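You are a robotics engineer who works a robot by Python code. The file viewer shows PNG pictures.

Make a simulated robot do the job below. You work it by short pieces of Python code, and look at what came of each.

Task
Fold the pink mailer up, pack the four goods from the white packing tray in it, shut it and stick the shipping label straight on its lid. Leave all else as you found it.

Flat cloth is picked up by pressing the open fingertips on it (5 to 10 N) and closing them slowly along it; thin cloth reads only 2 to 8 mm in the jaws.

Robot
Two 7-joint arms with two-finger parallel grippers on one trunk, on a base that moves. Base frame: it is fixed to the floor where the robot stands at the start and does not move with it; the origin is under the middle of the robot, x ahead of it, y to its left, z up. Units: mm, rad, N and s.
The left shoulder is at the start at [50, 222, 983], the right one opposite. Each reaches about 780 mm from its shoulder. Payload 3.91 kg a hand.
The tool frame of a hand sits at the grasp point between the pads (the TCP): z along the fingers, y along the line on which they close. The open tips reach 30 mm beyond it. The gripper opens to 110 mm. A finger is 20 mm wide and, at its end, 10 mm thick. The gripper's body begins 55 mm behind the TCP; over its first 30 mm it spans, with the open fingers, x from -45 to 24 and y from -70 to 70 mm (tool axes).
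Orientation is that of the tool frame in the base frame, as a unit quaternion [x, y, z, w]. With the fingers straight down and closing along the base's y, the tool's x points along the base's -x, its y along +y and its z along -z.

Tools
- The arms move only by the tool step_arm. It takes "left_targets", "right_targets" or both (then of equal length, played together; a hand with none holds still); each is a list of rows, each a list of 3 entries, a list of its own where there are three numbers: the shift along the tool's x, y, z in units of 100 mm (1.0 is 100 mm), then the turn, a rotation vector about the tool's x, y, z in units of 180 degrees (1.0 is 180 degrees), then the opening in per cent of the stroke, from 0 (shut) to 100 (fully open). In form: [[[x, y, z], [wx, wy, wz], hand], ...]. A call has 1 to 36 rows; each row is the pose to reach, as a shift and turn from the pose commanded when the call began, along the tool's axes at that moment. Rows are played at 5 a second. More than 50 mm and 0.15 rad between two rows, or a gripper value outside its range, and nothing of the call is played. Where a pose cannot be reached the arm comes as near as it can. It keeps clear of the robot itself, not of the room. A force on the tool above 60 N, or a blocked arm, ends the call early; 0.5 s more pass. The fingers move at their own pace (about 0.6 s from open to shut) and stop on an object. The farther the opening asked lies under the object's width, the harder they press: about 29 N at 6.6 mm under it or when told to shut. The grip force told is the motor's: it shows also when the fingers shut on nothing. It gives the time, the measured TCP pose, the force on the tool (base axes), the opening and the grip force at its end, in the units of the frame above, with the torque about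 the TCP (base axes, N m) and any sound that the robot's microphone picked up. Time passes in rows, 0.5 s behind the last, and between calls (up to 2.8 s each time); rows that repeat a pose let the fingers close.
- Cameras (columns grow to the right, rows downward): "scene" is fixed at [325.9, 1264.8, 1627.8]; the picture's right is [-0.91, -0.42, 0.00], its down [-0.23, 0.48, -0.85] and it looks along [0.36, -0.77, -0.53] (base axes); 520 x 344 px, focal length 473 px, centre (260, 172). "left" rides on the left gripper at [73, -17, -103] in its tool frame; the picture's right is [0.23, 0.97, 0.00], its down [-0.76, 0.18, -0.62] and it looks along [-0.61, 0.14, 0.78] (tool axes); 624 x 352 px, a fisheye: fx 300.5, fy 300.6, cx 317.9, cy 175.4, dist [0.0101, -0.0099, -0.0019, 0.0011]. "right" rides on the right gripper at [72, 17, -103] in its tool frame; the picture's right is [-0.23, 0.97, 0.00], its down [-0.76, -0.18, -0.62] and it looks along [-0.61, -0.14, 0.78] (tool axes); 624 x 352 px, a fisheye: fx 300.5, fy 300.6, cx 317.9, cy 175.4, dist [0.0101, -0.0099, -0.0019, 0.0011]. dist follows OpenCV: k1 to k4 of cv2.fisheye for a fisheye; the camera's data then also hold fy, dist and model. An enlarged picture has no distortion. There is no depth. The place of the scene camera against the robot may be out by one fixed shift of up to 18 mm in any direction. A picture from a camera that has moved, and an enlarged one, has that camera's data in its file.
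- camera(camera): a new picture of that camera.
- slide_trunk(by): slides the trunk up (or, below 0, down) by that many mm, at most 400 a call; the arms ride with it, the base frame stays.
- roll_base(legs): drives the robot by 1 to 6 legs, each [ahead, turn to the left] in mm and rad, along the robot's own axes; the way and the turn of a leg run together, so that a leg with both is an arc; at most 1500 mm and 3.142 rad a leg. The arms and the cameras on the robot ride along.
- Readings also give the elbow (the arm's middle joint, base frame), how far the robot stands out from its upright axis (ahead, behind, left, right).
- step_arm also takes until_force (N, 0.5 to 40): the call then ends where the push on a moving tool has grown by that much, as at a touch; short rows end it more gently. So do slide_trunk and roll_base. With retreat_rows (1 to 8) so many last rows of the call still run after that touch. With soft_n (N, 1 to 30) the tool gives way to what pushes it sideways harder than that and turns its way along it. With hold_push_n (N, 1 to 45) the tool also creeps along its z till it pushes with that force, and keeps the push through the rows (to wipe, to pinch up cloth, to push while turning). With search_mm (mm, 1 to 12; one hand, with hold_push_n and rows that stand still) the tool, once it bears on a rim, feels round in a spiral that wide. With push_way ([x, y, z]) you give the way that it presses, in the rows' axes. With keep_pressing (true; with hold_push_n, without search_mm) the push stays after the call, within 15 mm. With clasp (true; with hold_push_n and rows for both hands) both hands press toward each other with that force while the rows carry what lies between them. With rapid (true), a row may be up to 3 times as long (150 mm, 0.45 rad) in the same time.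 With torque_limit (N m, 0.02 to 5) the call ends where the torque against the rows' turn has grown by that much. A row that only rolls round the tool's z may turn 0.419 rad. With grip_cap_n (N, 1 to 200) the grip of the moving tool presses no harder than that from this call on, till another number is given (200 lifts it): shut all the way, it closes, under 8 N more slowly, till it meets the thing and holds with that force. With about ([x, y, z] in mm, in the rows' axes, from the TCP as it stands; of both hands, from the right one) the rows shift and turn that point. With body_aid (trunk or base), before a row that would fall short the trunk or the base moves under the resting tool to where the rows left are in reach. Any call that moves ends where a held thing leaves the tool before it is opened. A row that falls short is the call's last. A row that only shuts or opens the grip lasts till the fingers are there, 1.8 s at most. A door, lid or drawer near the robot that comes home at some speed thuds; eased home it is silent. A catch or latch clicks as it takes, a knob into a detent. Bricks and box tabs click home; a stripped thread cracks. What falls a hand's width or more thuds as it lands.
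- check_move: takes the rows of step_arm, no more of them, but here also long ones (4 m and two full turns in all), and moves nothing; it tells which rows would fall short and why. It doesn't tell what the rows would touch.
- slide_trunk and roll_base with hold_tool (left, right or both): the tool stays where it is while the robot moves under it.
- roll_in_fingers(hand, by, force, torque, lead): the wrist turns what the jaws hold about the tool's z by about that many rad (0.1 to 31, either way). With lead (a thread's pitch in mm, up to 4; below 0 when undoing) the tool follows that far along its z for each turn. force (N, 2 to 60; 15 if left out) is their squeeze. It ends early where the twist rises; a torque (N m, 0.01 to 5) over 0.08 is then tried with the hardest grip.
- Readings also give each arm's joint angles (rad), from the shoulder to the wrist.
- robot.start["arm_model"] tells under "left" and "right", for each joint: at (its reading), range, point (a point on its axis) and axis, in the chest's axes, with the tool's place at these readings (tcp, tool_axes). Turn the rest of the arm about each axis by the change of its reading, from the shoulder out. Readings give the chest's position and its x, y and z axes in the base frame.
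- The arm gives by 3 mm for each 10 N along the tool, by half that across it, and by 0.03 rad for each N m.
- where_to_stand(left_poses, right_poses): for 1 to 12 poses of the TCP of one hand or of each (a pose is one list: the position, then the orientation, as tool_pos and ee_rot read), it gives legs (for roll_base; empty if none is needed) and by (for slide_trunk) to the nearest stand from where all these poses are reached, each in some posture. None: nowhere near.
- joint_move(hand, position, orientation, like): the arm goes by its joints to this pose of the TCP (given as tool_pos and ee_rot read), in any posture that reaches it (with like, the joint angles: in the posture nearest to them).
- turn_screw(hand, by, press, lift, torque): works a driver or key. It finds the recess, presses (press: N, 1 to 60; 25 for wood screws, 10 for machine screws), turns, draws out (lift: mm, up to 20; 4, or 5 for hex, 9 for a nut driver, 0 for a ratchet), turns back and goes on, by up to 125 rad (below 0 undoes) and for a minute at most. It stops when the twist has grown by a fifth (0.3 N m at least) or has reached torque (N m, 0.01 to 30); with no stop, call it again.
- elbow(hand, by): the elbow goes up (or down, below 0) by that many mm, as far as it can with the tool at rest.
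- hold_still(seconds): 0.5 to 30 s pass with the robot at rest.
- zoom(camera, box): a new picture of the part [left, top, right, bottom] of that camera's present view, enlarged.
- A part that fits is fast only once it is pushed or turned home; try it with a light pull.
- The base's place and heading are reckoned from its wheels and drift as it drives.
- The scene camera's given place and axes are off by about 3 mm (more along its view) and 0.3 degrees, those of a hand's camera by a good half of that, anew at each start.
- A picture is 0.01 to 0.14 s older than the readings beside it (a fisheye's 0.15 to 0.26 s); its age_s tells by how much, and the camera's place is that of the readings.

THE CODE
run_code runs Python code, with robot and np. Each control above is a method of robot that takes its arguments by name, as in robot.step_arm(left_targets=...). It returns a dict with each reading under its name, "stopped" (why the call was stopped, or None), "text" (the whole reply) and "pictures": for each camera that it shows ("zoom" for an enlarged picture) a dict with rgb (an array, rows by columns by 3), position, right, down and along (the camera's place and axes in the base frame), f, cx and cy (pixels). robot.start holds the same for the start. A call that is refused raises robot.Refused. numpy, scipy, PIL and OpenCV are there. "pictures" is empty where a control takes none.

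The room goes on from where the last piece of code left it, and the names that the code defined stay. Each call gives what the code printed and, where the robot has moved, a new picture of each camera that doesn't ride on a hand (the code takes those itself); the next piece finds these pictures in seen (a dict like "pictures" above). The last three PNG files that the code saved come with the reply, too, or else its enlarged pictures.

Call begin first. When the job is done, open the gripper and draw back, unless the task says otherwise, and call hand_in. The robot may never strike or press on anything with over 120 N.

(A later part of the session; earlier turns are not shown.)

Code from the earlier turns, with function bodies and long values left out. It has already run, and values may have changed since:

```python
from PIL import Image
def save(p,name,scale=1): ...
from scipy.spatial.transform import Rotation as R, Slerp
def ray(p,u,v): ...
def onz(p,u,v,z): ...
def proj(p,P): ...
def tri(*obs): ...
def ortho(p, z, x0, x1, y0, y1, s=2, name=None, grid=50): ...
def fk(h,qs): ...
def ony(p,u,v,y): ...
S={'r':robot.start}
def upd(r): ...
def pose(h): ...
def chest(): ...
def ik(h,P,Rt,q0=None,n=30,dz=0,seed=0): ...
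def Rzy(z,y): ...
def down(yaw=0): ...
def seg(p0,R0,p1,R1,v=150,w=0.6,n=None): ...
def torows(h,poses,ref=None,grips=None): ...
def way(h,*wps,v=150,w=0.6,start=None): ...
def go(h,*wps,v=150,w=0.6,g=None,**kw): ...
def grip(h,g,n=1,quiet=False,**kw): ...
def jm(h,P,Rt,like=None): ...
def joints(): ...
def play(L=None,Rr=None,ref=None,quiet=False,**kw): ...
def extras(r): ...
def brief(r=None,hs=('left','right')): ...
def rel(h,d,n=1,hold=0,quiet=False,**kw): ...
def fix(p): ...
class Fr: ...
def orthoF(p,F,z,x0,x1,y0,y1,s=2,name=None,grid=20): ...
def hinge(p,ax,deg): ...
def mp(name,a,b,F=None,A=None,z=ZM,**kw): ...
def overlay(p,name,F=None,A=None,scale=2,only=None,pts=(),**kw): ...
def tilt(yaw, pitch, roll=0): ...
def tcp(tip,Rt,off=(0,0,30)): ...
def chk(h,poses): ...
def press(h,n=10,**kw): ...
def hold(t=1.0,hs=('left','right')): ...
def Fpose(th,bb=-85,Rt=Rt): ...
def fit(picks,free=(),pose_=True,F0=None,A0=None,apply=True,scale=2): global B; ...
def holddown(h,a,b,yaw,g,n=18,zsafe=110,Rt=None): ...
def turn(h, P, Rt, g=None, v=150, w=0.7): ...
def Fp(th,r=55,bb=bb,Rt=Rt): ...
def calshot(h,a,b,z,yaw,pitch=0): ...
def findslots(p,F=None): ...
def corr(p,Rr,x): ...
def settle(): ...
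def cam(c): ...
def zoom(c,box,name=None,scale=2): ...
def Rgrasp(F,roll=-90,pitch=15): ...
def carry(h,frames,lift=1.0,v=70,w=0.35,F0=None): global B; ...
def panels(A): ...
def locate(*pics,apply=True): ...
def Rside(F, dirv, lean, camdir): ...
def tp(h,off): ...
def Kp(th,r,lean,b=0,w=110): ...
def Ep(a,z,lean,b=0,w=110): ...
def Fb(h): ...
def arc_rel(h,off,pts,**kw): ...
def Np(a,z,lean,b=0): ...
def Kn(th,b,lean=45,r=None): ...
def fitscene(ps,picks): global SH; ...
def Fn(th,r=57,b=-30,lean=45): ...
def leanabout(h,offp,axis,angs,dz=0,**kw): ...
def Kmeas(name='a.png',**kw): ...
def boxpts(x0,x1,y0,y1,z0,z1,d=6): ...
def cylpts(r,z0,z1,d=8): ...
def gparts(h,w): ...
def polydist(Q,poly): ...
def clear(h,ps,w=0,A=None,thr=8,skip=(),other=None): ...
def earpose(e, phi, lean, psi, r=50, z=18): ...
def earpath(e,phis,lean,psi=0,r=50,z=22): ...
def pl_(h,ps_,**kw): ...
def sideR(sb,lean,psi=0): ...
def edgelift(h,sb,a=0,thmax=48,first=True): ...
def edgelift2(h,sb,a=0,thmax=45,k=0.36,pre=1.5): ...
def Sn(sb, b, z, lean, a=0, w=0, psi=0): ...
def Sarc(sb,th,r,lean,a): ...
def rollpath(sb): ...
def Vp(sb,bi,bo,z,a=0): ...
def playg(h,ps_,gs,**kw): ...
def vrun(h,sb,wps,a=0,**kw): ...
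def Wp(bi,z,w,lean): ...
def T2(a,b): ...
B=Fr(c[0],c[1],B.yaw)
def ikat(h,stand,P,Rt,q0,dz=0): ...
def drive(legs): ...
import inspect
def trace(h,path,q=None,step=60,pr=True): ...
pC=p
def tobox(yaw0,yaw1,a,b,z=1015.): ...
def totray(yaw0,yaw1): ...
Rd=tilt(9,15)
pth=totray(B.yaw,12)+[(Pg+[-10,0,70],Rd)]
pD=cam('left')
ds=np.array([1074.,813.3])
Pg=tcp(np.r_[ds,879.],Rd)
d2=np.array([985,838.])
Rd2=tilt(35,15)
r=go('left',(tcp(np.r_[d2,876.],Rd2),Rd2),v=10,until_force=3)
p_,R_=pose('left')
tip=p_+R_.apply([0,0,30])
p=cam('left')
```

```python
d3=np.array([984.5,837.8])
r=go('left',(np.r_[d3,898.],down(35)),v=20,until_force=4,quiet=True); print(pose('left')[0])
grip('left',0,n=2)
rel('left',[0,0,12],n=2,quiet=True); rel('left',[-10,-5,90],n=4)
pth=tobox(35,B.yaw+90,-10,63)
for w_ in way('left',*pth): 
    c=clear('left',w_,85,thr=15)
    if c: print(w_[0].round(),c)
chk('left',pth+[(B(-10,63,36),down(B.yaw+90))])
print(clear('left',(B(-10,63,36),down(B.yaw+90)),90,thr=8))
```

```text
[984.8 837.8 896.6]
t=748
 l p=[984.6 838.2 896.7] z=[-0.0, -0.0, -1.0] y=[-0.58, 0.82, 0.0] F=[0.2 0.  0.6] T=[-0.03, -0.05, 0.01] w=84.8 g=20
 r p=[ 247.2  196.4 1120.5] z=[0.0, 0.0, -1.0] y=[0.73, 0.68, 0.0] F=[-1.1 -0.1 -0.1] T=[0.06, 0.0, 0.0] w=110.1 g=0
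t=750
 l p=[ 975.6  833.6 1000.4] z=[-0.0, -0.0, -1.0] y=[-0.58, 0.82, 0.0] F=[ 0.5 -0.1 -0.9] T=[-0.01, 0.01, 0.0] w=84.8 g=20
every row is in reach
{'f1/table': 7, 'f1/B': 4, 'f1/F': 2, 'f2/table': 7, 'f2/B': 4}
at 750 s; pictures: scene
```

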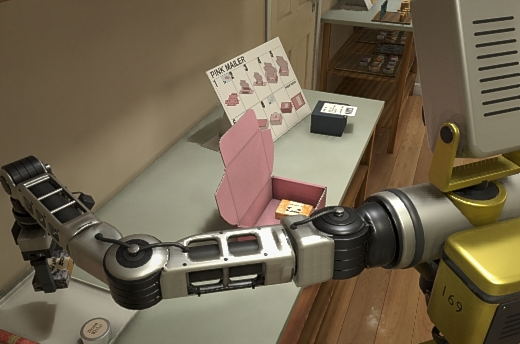

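```python
Rb=down(B.yaw+90)
go('left',*pth,v=130,quiet=True); 
go('left',(B(-9.5,63,112),Rb),v=60,quiet=True); joints(); print(tp('left',[0,0,0]))
go('left',(B(-9.5,63,108),Rb),v=60,quiet=True); print(tp('left',[0,0,0]))
p=cam('left'); overlay(p,'ov.png')
```

```text
left [1.401, 0.906, -1.299, 2.087, -1.595, 1.745, 0.473] [758.8, 725.6, 1111.5]
right [1.859, 1.299, -1.194, 2.224, -1.073, 2.021, -2.077] [-3.0, 151.5, 1176.6]
[ -9.9  60.8 111.2]
[ -9.4  64.2 109.1]
at 758 s; pictures: scene, ov.png
```

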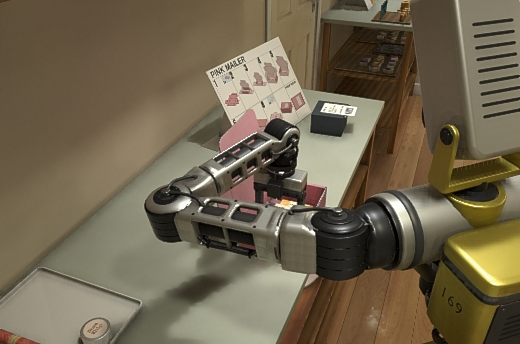

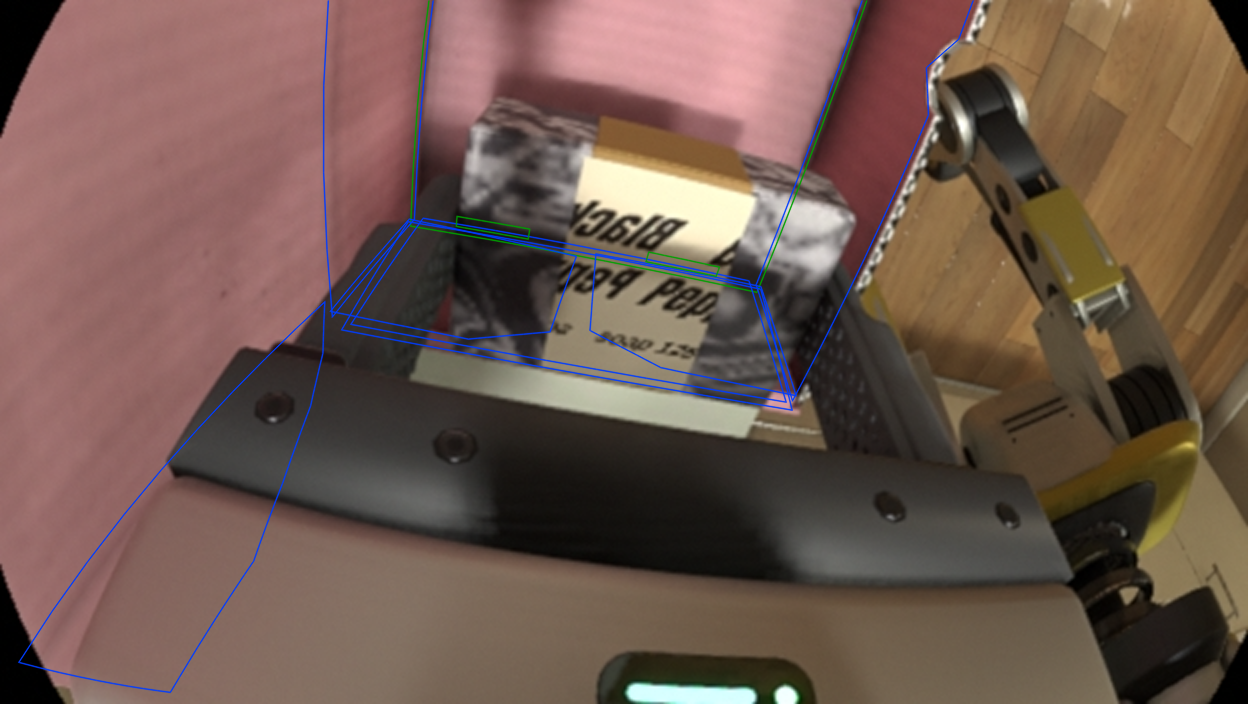

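```python
r=upd(robot.elbow(hand='left',by=110)); joints(); print(tp('left',[0,0,0]))
r=go('left',(B(-9.5,63,50),Rb),v=25,until_force=4); joints(); print(tp('left',[0,0,0]))
if not r['stopped']:
    r=go('left',(B(-10,63,31),Rb),v=10,until_force=3); print(tp('left',[0,0,0]),Fb('left'))
p=cam('left'); overlay(p,'ov.png')
```

```text
left [1.395, 0.915, -1.3, 2.096, -1.6, 1.738, 0.471] [757.2, 728.5, 1112.4]
right [1.859, 1.299, -1.194, 2.224, -1.073, 2.021, -2.077] [-3.0, 151.5, 1176.6]
[ -9.6  64.  109.2]
t=762
 l p=[662.7 459.4 911.7] z=[0.0, 0.0, -1.0] y=[-1.0, -0.06, -0.0] F=[-0.3  1.  -1.1] T=[0.0, 0.05, 0.02] w=84.8 g=20
 r p=[ 247.2  196.4 1120.5] z=[0.0, 0.0, -1.0] y=[0.73, 0.68, 0.0] F=[-0.3  1.7  1.2] T=[0.0, 0.04, -0.02] w=110.1 g=0
left [1.274, 0.916, -1.372, 2.087, -1.745, 1.627, 0.456] [752.9, 732.1, 1087.0]
right [1.859, 1.299, -1.194, 2.224, -1.073, 2.021, -2.077] [-3.0, 151.5, 1176.6]
[-10.7  63.6  51.2]
  >> ["stopped in row 9 (left hand): the force on the tool changed by as much as was asked; the commanded pose now lies on the row's line, as far along as the tool got"]
t=764
 l p=[663.5 458.7 897.1] z=[0.0, -0.0, -1.0] y=[-1.0, -0.06, 0.0] F=[ 0.3 -0.8 -0.9] T=[-0.07, 0.05, -0.02] w=84.8 g=19
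 r p=[ 247.1  196.4 1120.5] z=[0.0, 0.0, -1.0] y=[0.73, 0.68, 0.0] F=[ 0.3  0.7 -0.2] T=[0.01, 0.01, -0.01] w=110.1 g=0
[-9.9 62.9 36.6] [ 0.3 -0.8 -0.9]
at 764 s; pictures: scene, ov.png
```

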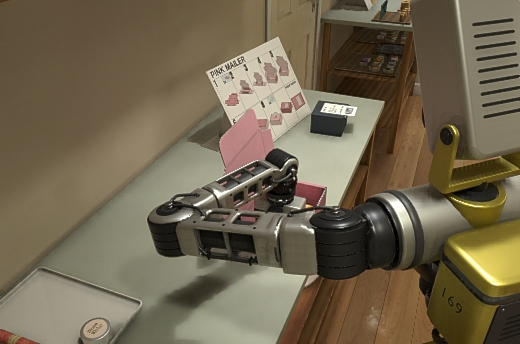

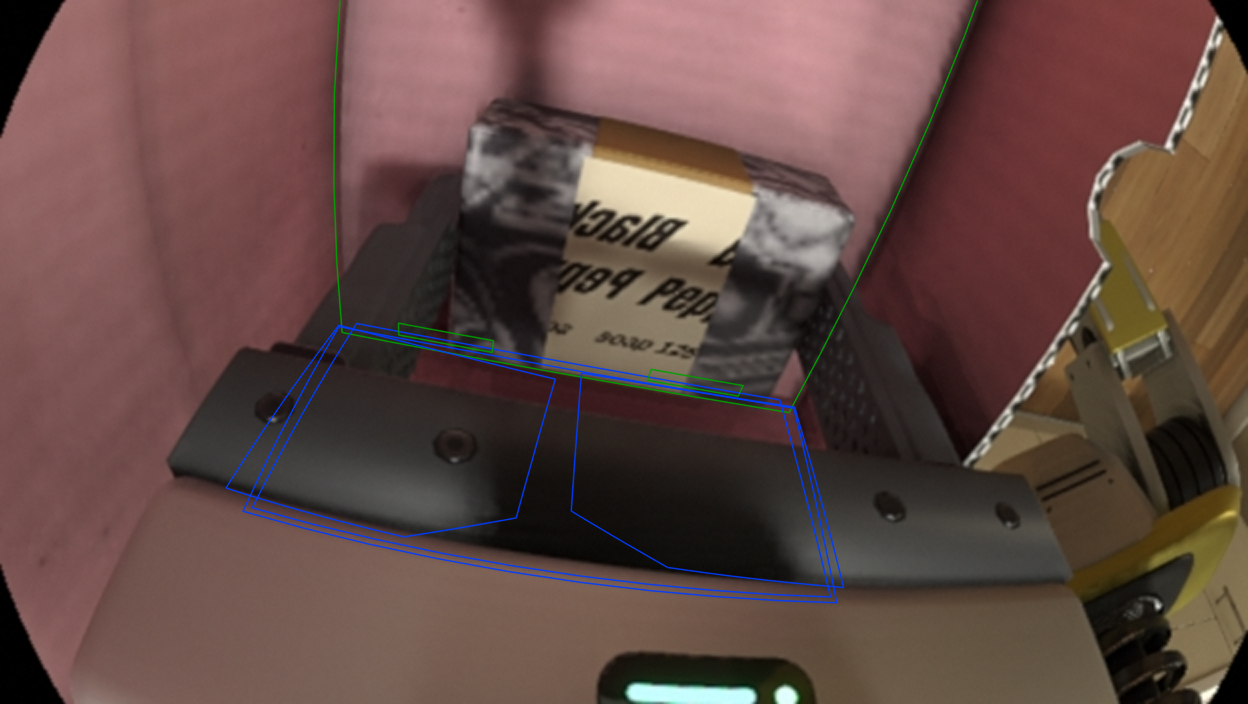

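```python
grip('left',83,n=2,quiet=True); print(Fb('left'),S['r']['left_grip_width'])
r=go('left',(B(-9,63,75),Rb),v=40,quiet=True); print(Fb('left'))
go('left',(B(-9,63,150),Rb),v=100,quiet=True)
go('left',(B(-20,10,190),down(B.yaw+10)),v=100,g=100,quiet=True); joints()
p=cam('left'); overlay(p,'ov.png'); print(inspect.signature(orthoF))
orthoF(p,B,26,-100,100,-130,130,s=4,name='o.png')
```

```text
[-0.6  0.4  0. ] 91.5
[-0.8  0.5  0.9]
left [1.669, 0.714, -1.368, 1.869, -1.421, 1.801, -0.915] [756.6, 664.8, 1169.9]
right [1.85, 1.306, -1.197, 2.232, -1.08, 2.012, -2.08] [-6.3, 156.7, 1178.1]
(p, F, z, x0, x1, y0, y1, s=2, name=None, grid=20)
at 771 s; pictures: scene, ov.png, o.png
```

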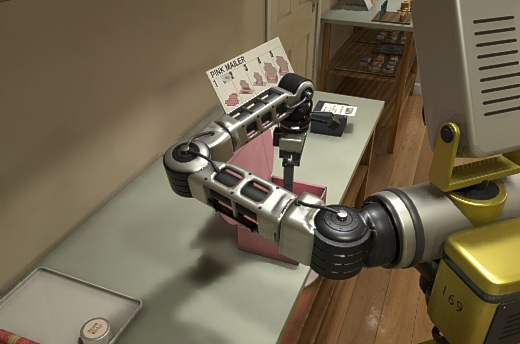

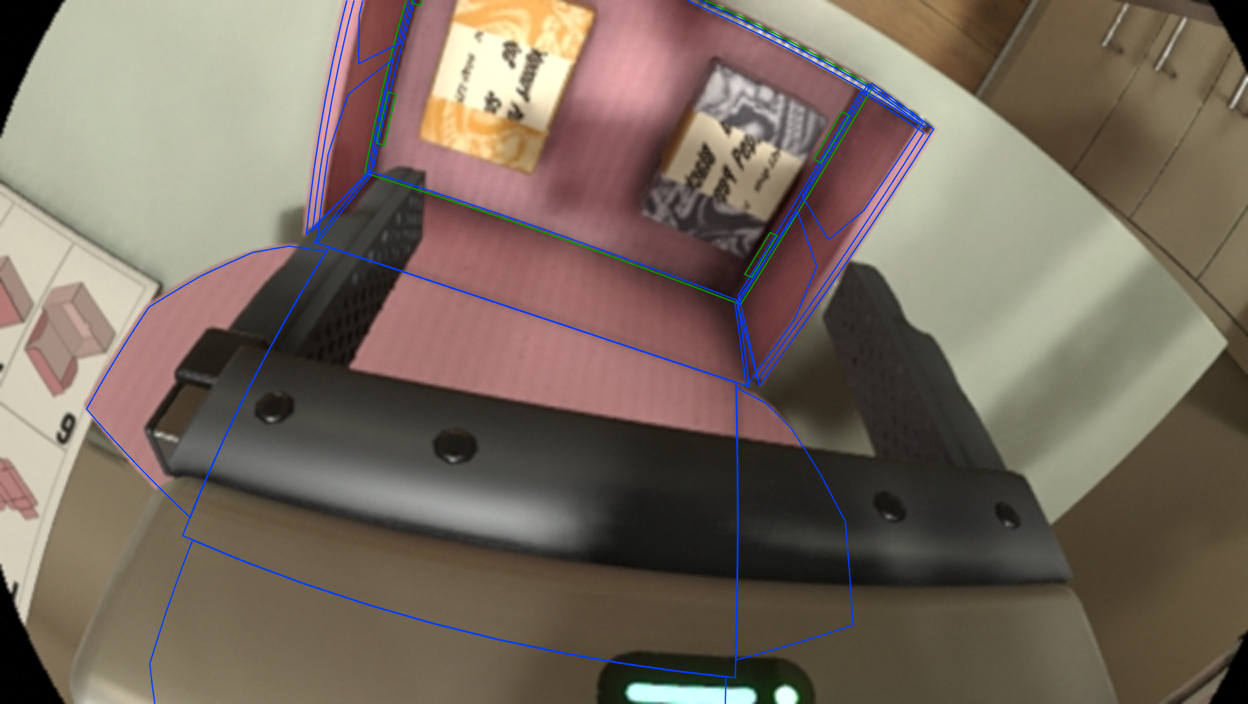

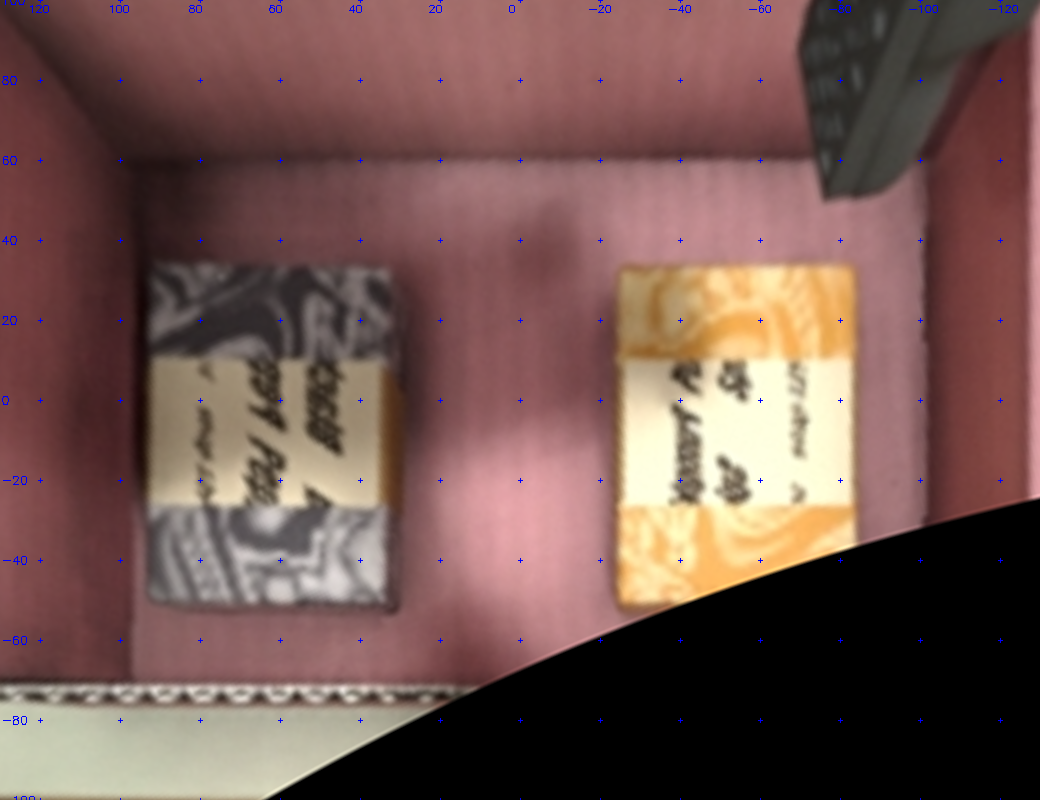

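```python
Rn=tilt(B.yaw,14)
def T_(a,b,z,Rt=None): Rt=Rt or Rn; return (tcp(B(a,b,z),Rt),Rt)
plan=[T_(-9,-6,90),T_(-9,-6,13),T_(-9,-20.5,13),T_(-9,-8,13),T_(-5,-8,45),T_(52,-60,45),T_(52,-60,13),T_(38,-60,13),T_(48,-60,13),T_(50,-60,45),T_(52,63,45),T_(52,63,13),T_(38,63,13),T_(48,63,13),T_(40,50,60),T_(10,30,130)]
for w_ in plan: print(clear('left',w_,0,thr=6),end=' ')
chk('left',way('left',*plan,v=240)[:36])
```

```text
{} {} {} {} {} {} {} {} {} {} {} {} {} {} {} {} every row is in reach
at 771 s; pictures: scene
```

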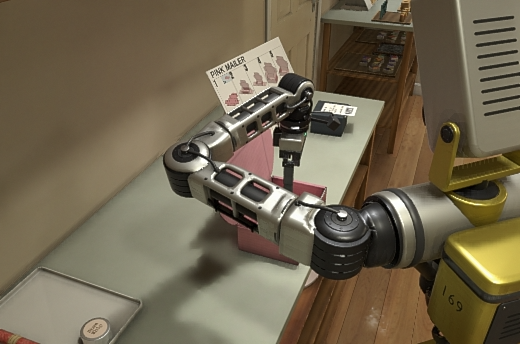

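```python
grip('left',0,n=1,quiet=True)
go('left',plan[0],v=100,quiet=True)
def gg(w_,v=25,uf=4):
    r=go('left',w_,v=v,until_force=uf,quiet=True); print(tp('left',[0,0,30]).round(1),Fb('left'),r['stopped']); return r['stopped']
go('left',T_(-9,-6,40),v=80,quiet=True)
gg(plan[1]); gg(plan[2],v=15)
go('left',plan[3],plan[4],plan[5],v=70,quiet=True)
gg(plan[6]); gg(plan[7],v=15)
go('left',plan[8],plan[9],plan[10],v=70,quiet=True)
gg(plan[11]); gg(plan[12],v=15)
go('left',plan[13],T_(48,63,45),plan[15],v=80,quiet=True)
go('left',(B(-30,0,185),down(B.yaw+10)),v=100,g=100,quiet=True); joints()
p=cam('left'); overlay(p,'ov.png')
orthoF(p,B,26,-100,100,-130,130,s=4,name='o.png')
```

```text
[-9.9 -6.7 12.7] [-0.7  0.1 -0.3] None
[ -8.7 -21.6  15.5] [ 0.3  0.2 -0.1] None
[ 48.7 -60.7  13. ] [ 0.5 -0.2 -0.8] None
[ 39.3 -61.1  13. ] [ 0.2  0.4 -0.5] None
[53.1 62.  14.8] [ 0.4 -0.6  1.2] None
[37.2 65.1 12.6] [ 0.4 -0.1  0. ] None
left [1.691, 0.677, -1.422, 1.857, -1.407, 1.761, -0.885] [753.0, 660.4, 1175.6]
right [1.843, 1.306, -1.19, 2.234, -1.082, 2.014, -2.08] [-6.9, 149.7, 1178.6]
at 796 s; pictures: scene, ov.png, o.png
```

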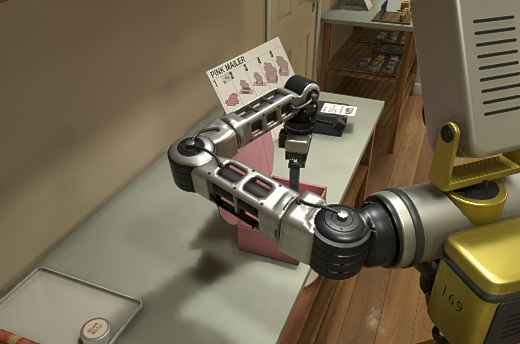

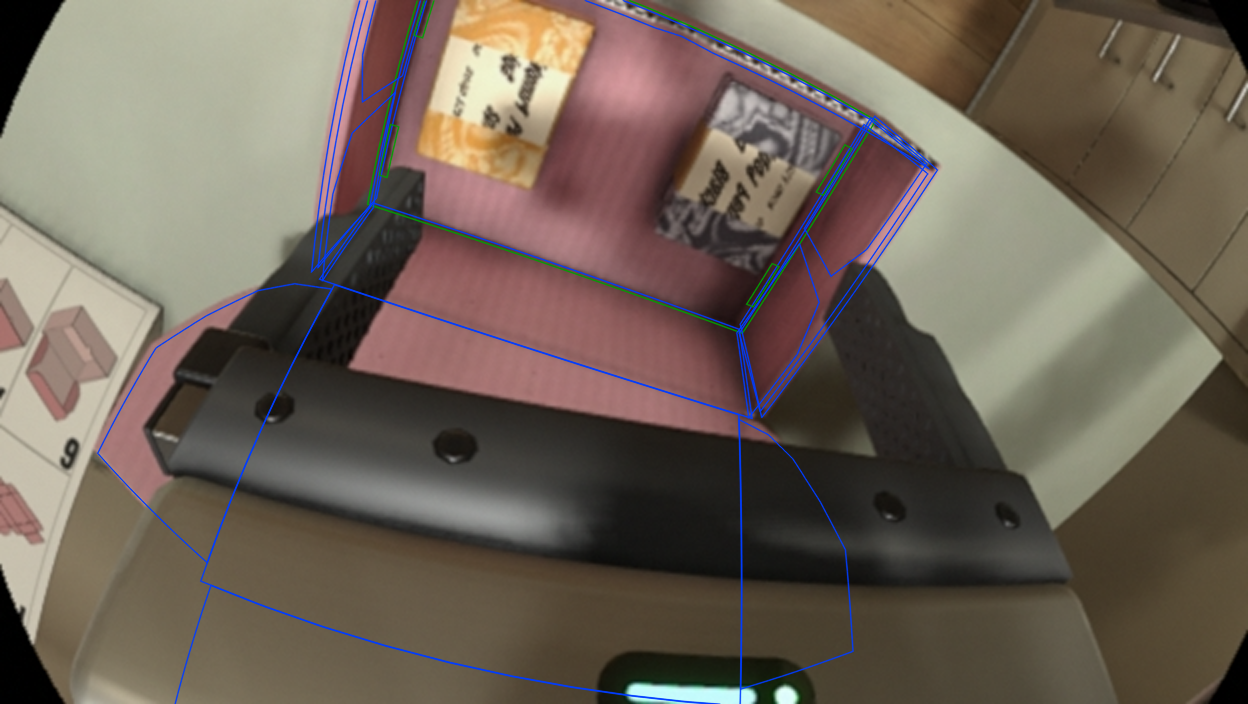

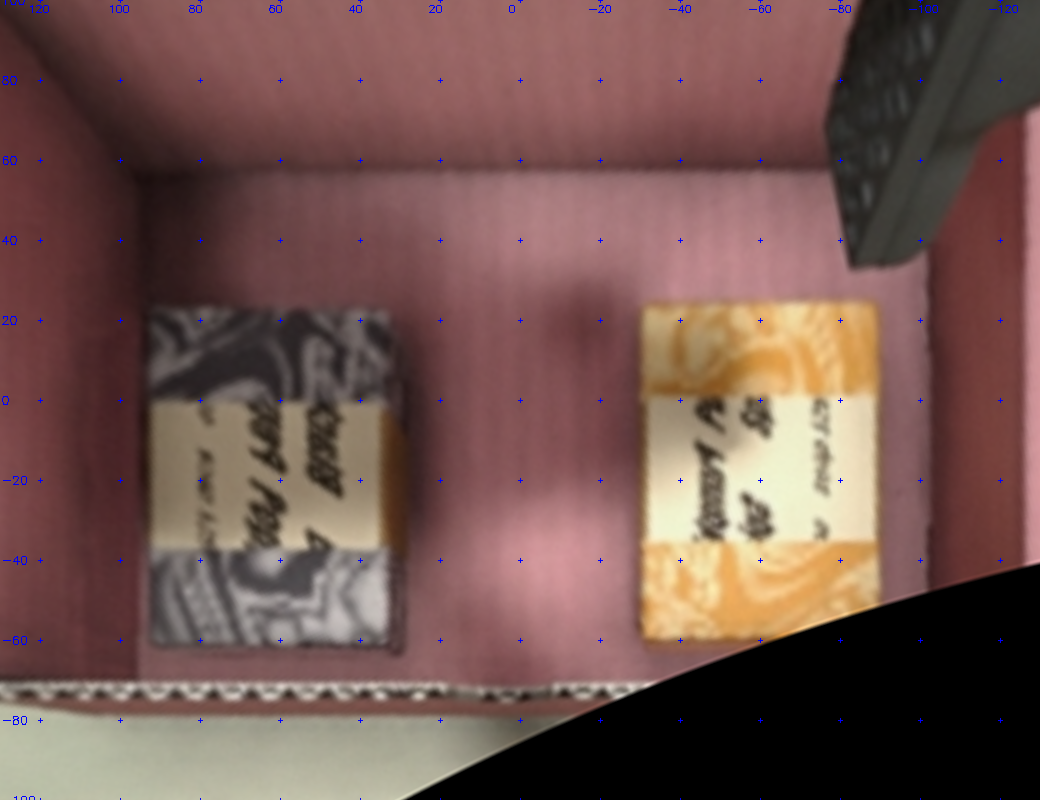

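```python
tb=np.array([970.,941.3]); Rt_=down(182.3)
pth=[(np.array([655,570,1030.]),down(50)),(np.array([715,685,1015.]),down(100)),(np.array([850,790,1000.]),down(150)),(np.r_[tb,960.],Rt_)]
for w_ in way('left',*pth): 
    c=clear('left',w_,110,thr=20)
    if c: print(w_[0].round(),c)
chk('left',pth+[(np.r_[tb,900.],Rt_)])
go('left',*pth,v=150,g=34); joints()
go('left',(np.r_[tb,945.],Rt_),v=50,quiet=True)
p=cam('left'); save(p,'l.png',2); ortho(p,876.5,860,1090,890,1000,s=4,grid=25,name='o.png'); print(pose('left')[0])
```

```text
every row is in reach
t=803
 l p=[968.6 942.8 957.9] z=[0.0, 0.0, -1.0] y=[0.04, -1.0, 0.0] F=[ 0.3 -0.3  0. ] T=[-0.01, 0.03, -0.02] w=37.5 g=0
 r p=[ 247.1  196.5 1120.1] z=[-0.0, -0.0, -1.0] y=[0.73, 0.68, -0.0] F=[-0.9 -1.1  0.2] T=[0.0, 0.02, 0.01] w=110.1 g=0
left [1.421, 1.635, -1.393, 0.801, -1.583, 1.595, 0.026] [678.9, 922.0, 1139.6]
right [1.906, 1.297, -1.234, 2.217, -1.063, 2.021, -2.08] [-2.9, 154.9, 1175.1]
[970.3 940.9 947.3]
at 804 s; pictures: scene, l.png, o.png
```

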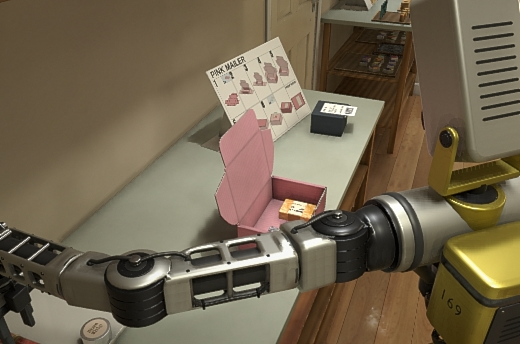

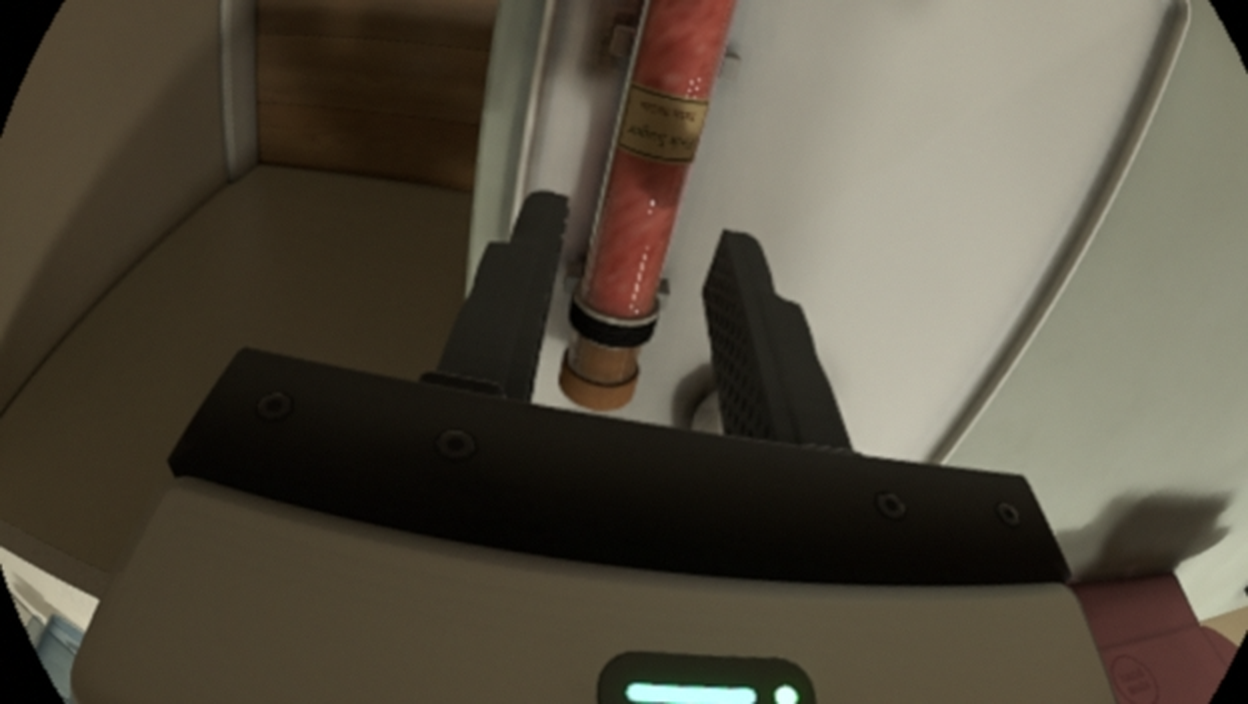

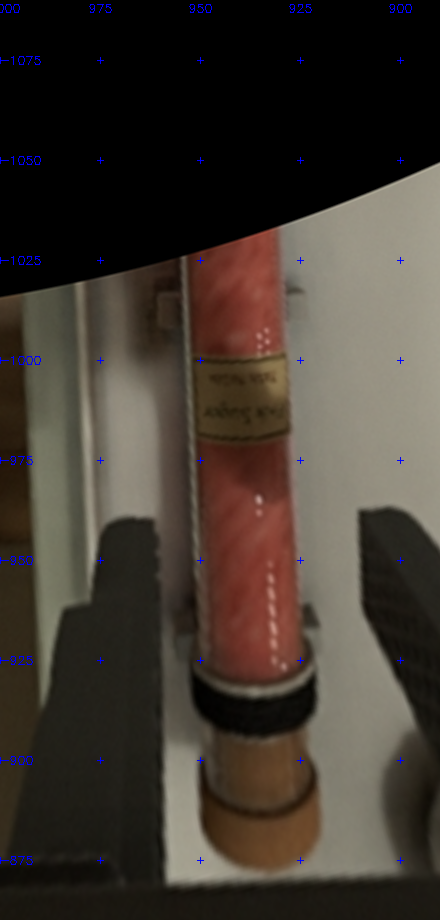

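```python
tb=np.array([972.,939.8]); Rt_=down(182.8)
go('left',(np.r_[tb,922.],Rt_),v=50,quiet=True)
r=go('left',(np.r_[tb,899.5],Rt_),v=15,until_force=3)
if not r['stopped']:
    grip('left',0,n=2,grip_cap_n=16)
    rel('left',[0,0,15],n=3); rel('left',[-5,-10,70],n=4)
p=cam('left'); save(p,'l.png',2)
```

```text
t=807
 l p=[972.4 938.3 899.4] z=[-0.0, -0.0, -1.0] y=[0.05, -1.0, 0.0] F=[0.4 0.6 0.8] T=[0.0, -0.02, 0.03] w=37.5 g=0
 r p=[ 247.2  196.5 1120.5] z=[0.0, 0.0, -1.0] y=[0.73, 0.68, 0.0] F=[0.3 0.6 0.4] T=[-0.03, -0.01, -0.01] w=110.1 g=0
t=808
 l p=[972.4 938.3 899.4] z=[-0.0, -0.0, -1.0] y=[0.05, -1.0, 0.0] F=[0.7 0.2 0. ] T=[0.0, 0.01, 0.01] w=24.1 g=14
 r p=[ 247.1  196.4 1120.5] z=[0.0, 0.0, -1.0] y=[0.73, 0.68, 0.0] F=[-0.3 -0.9 -0.8] T=[0.01, 0.0, -0.01] w=110.1 g=0
t=809
 l p=[973.7 939.4 913.9] z=[-0.0, -0.0, -1.0] y=[0.05, -1.0, 0.0] F=[-0.3  0.3 -0.4] T=[-0.01, 0.02, 0.02] w=24.1 g=14
t=810
 l p=[967.8 929.3 985.7] z=[-0.0, -0.0, -1.0] y=[0.05, -1.0, 0.0] F=[-0.6  0.4 -0.7] T=[0.0, -0.03, 0.01] w=24.1 g=14
at 811 s; pictures: scene, l.png
```

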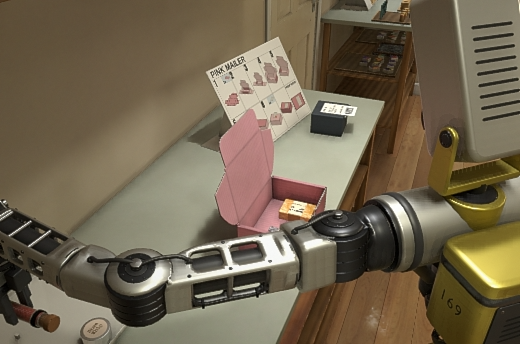

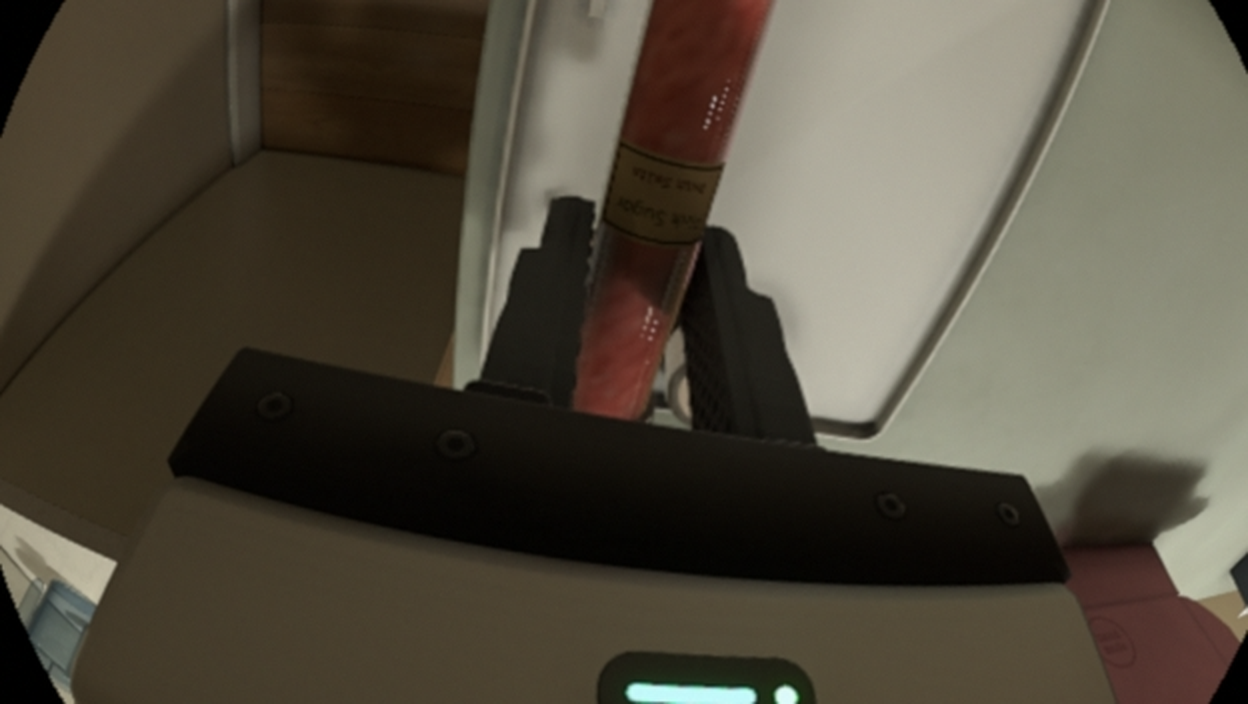

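```python
def Rpl(t): return R.from_rotvec(-np.radians(t)*B.d([0,1,0]) if False else -np.radians(t)*B.R.apply([0,1,0]))*down(B.yaw+90)
for t in (14,18,22):
    Rp=Rpl(t); 
    print(t,B.R.inv().apply(Rp.apply([0,0,1])).round(2),[clear('left',(tcp(B(a,0,z),Rp,off=(0,0,23)),Rp),30,thr=12) for a,z in ((42,16.5),(42,50),(30,100))])
Rp=Rpl(18)
def TT(a,z): return (tcp(B(a,0,z),Rp,off=(0,0,23)),Rp)
pth=[(np.array([850,790,1005.]),down(150)),(np.array([710,690,1020.]),down(120)),(np.array([650,570,1025.]),down(100)),(B(-10,0,160),down(B.yaw+90)),TT(25,105)]
for w_ in way('left',*pth): 
    c=clear('left',w_,25,thr=15)
    if c: print(w_[0].round(),c)
chk('left',pth+[TT(42,50),TT(42,16)])
```

```text
14 [ 0.2  0.  -1. ] [{'f1/table': 5, 'f1/B': 2, 'f2/B': 12, 'f2/K': 6, 'body/L': -1}, {'f2/K': 9, 'f2/L': 11, 'body/L': 3}, {}]
18 [ 0.3 -0.  -0.9] [{'f1/table': 3, 'f1/B': 0, 'f2/K': 6, 'body/L': 3}, {'f2/K': 9, 'body/L': 10}, {}]
22 [ 0.4 -0.  -0.9] [{'f1/table': 2, 'f1/B': -1, 'f2/K': 7, 'body/L': 10}, {'f2/K': 10}, {}]
every row is in reach
at 811 s; pictures: scene
```

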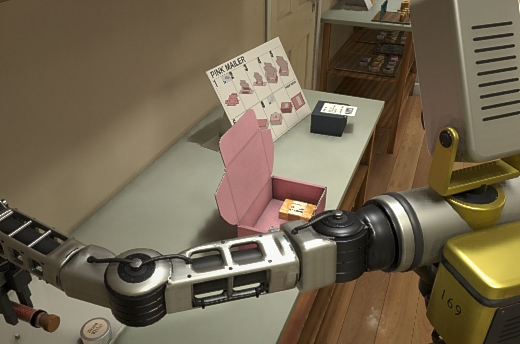

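```python
Rp=Rpl(20)
pth[-1]=TT(25,110)
go('left',*pth,v=120,quiet=True); joints()
go('left',TT(38,95),v=40,quiet=True); print(tp('left',[0,0,23]))
p=cam('left'); overlay(p,'ov.png')
ps=zoom('scene',[190,100,350,270],'s.png')
```

```text
left [1.546, 0.661, -1.438, 1.932, -1.848, 1.874, 0.517] [753.3, 648.9, 1134.9]
right [1.946, 1.3, -1.281, 2.217, -1.061, 2.009, -2.087] [-6.9, 153.7, 1177.4]
[39.4 -0.6 91.6]
at 820 s; pictures: scene, ov.png, s.png
```

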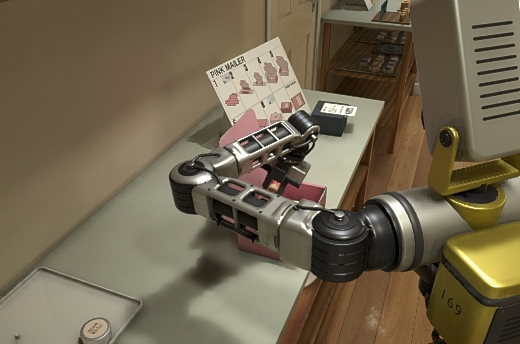

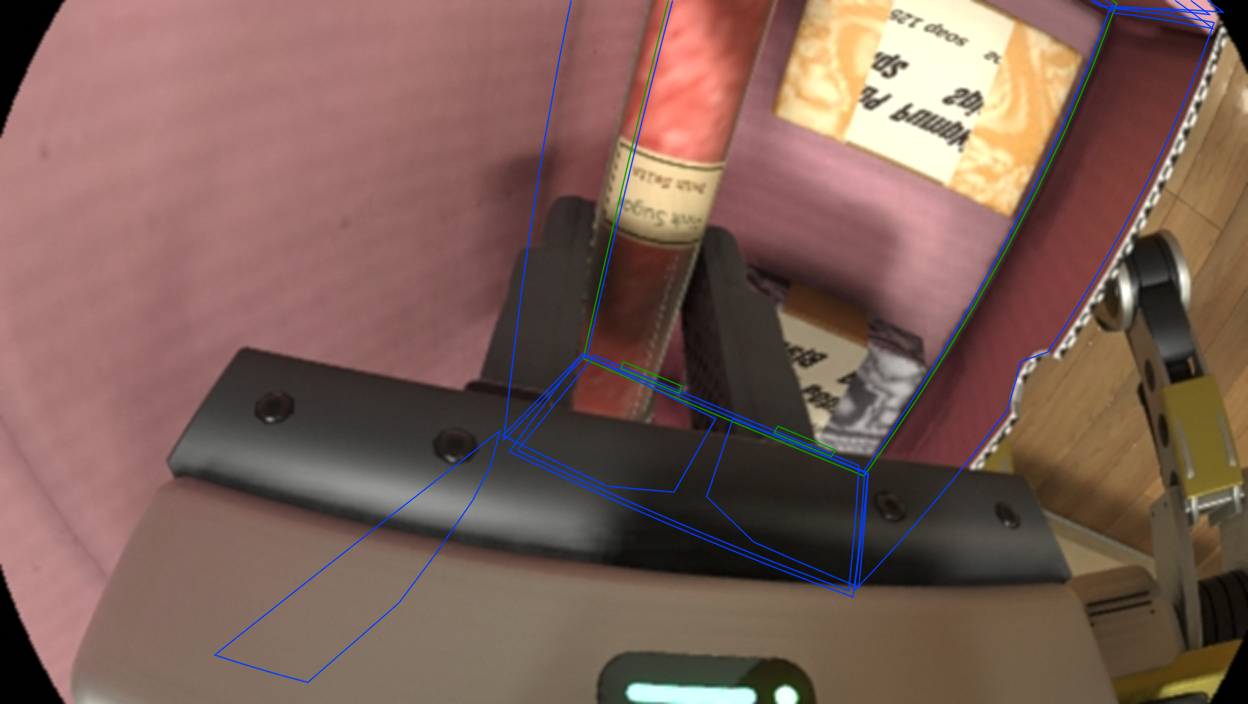

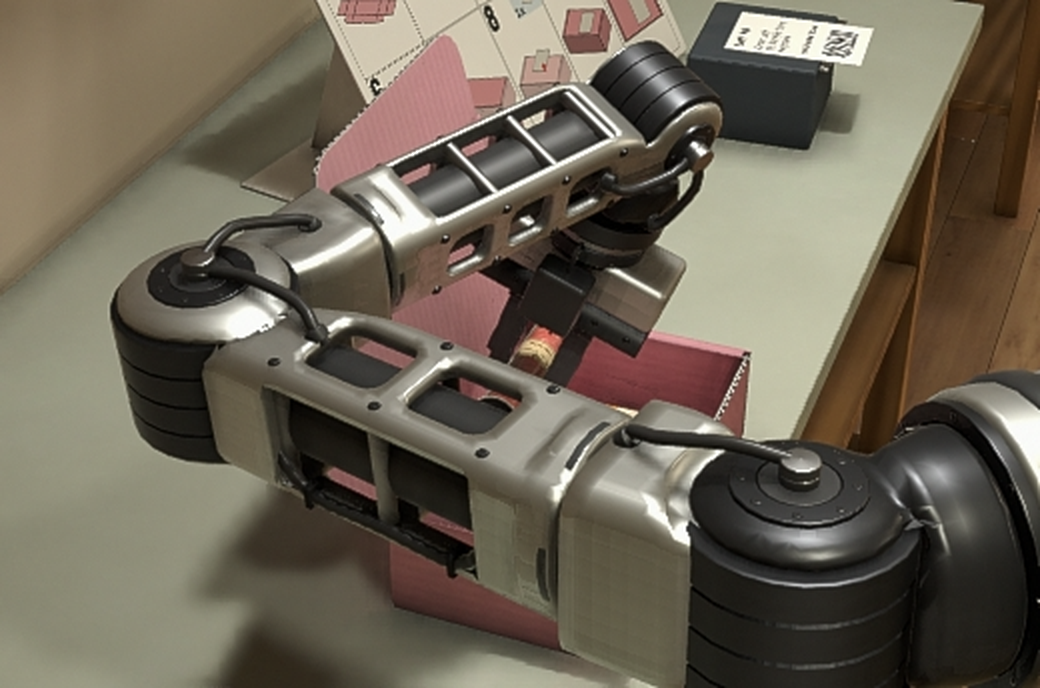

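```python
r=upd(robot.slide_trunk(by=50,hold_tool='left')); joints(); print(tp('left',[0,0,23]),r['stopped'],r['chest position'])
r=go('left',TT(41.5,50),v=25,until_force=4,quiet=True); print(tp('left',[0,0,23]),r['stopped']); joints()
if not r['stopped']:
    r=go('left',TT(42,14),v=12,until_force=3); print(tp('left',[0,0,23]),Fb('left'))
p=cam('left'); overlay(p,'ov.png')
```

```text
left [1.492, 0.693, -1.592, 1.913, -1.962, 1.703, 0.511] [753.1, 661.1, 1164.9]
right [1.96, 1.3, -1.293, 2.215, -1.058, 2.009, -2.087] [-6.6, 152.9, 1229.1]
[39.5 -0.6 91.8] None [265.8, 601.4, 1186.4]
[41.2  0.8 50.4] None
left [1.414, 0.691, -1.634, 1.883, -2.04, 1.628, 0.525] [749.5, 659.7, 1147.1]
right [1.96, 1.299, -1.292, 2.215, -1.056, 2.009, -2.087] [-6.6, 152.9, 1229.1]
  >> ["stopped in row 16 (left hand): the force on the tool changed by as much as was asked; the commanded pose now lies on the row's line, as far along as the tool got"]
t=828
 l p=[711.3 397.8 898.1] z=[0.34, 0.03, -0.94] y=[-0.94, -0.06, -0.34] F=[1.  0.  0.9] T=[-0.04, -0.02, -0.01] w=24.0 g=14
 r p=[ 246.8  196.5 1170.4] z=[0.0, 0.0, -1.0] y=[0.73, 0.68, 0.0] F=[ 0.6 -0.1  0.3] T=[0.01, -0.01, -0.01] w=110.1 g=0
[41.9 -0.6 15.9] [ 1.  -0.1  0.9]
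at 828 s; pictures: scene, ov.png
```

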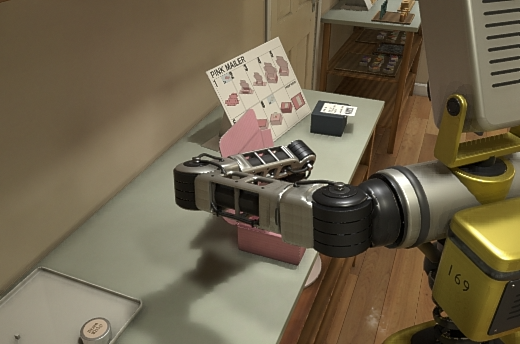

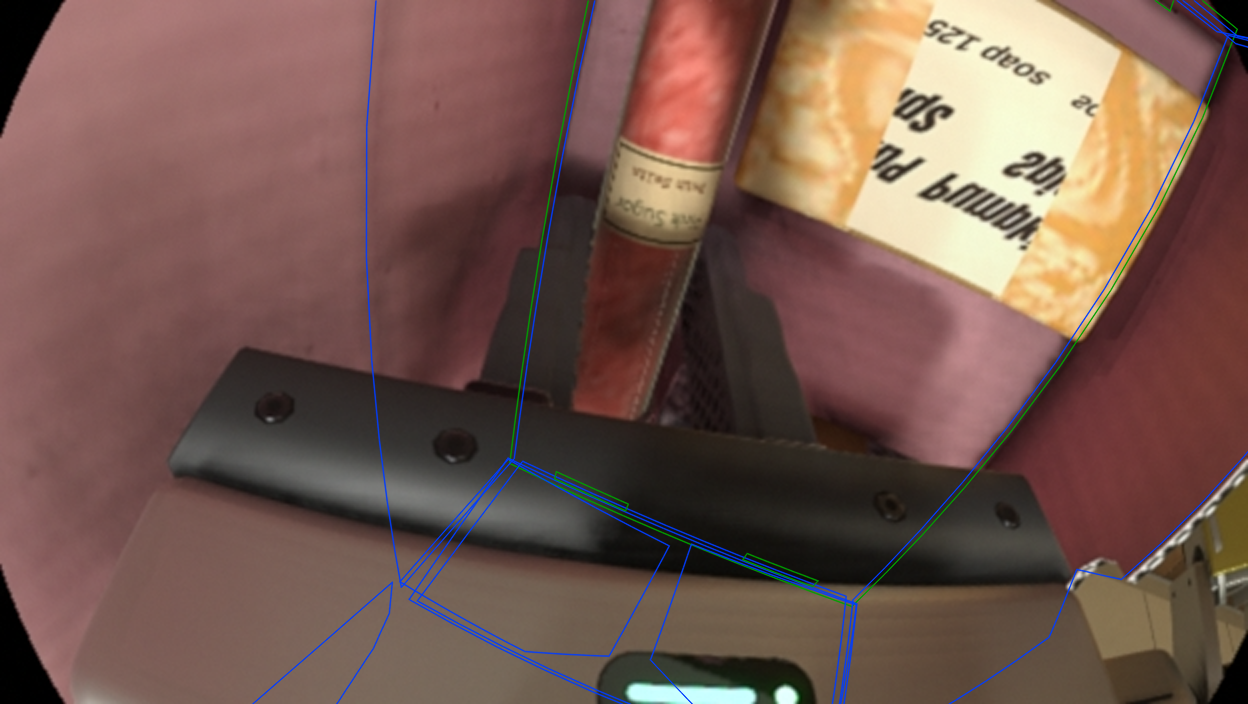

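```python
rel('left',[0,0,1.0],n=1,quiet=True)
grip('left',28,n=2,quiet=True); print(Fb('left'),S['r']['left_grip_width'])
p_,R_=pose('left')
go('left',(p_+R_.apply([0,0,-30]),R_),v=30,quiet=True); print(Fb('left'))
go('left',TT(15,110),v=100,quiet=True)
go('left',(B(-20,0,185),down(B.yaw+10)),v=100,g=100,quiet=True); joints()
p=cam('left'); overlay(p,'ov.png')
orthoF(p,B,18,-100,100,-130,130,s=4,name='o.png')
```

```text
[-0.2  0.1  1.6] 31.3
[ 0.   0.4 -0.5]
left [1.599, 0.698, -1.433, 1.868, -1.506, 1.719, -0.922] [756.2, 662.1, 1193.1]
right [1.965, 1.295, -1.29, 2.208, -1.051, 2.016, -2.086] [-7.6, 155.6, 1228.6]
at 836 s; pictures: scene, ov.png, o.png
```

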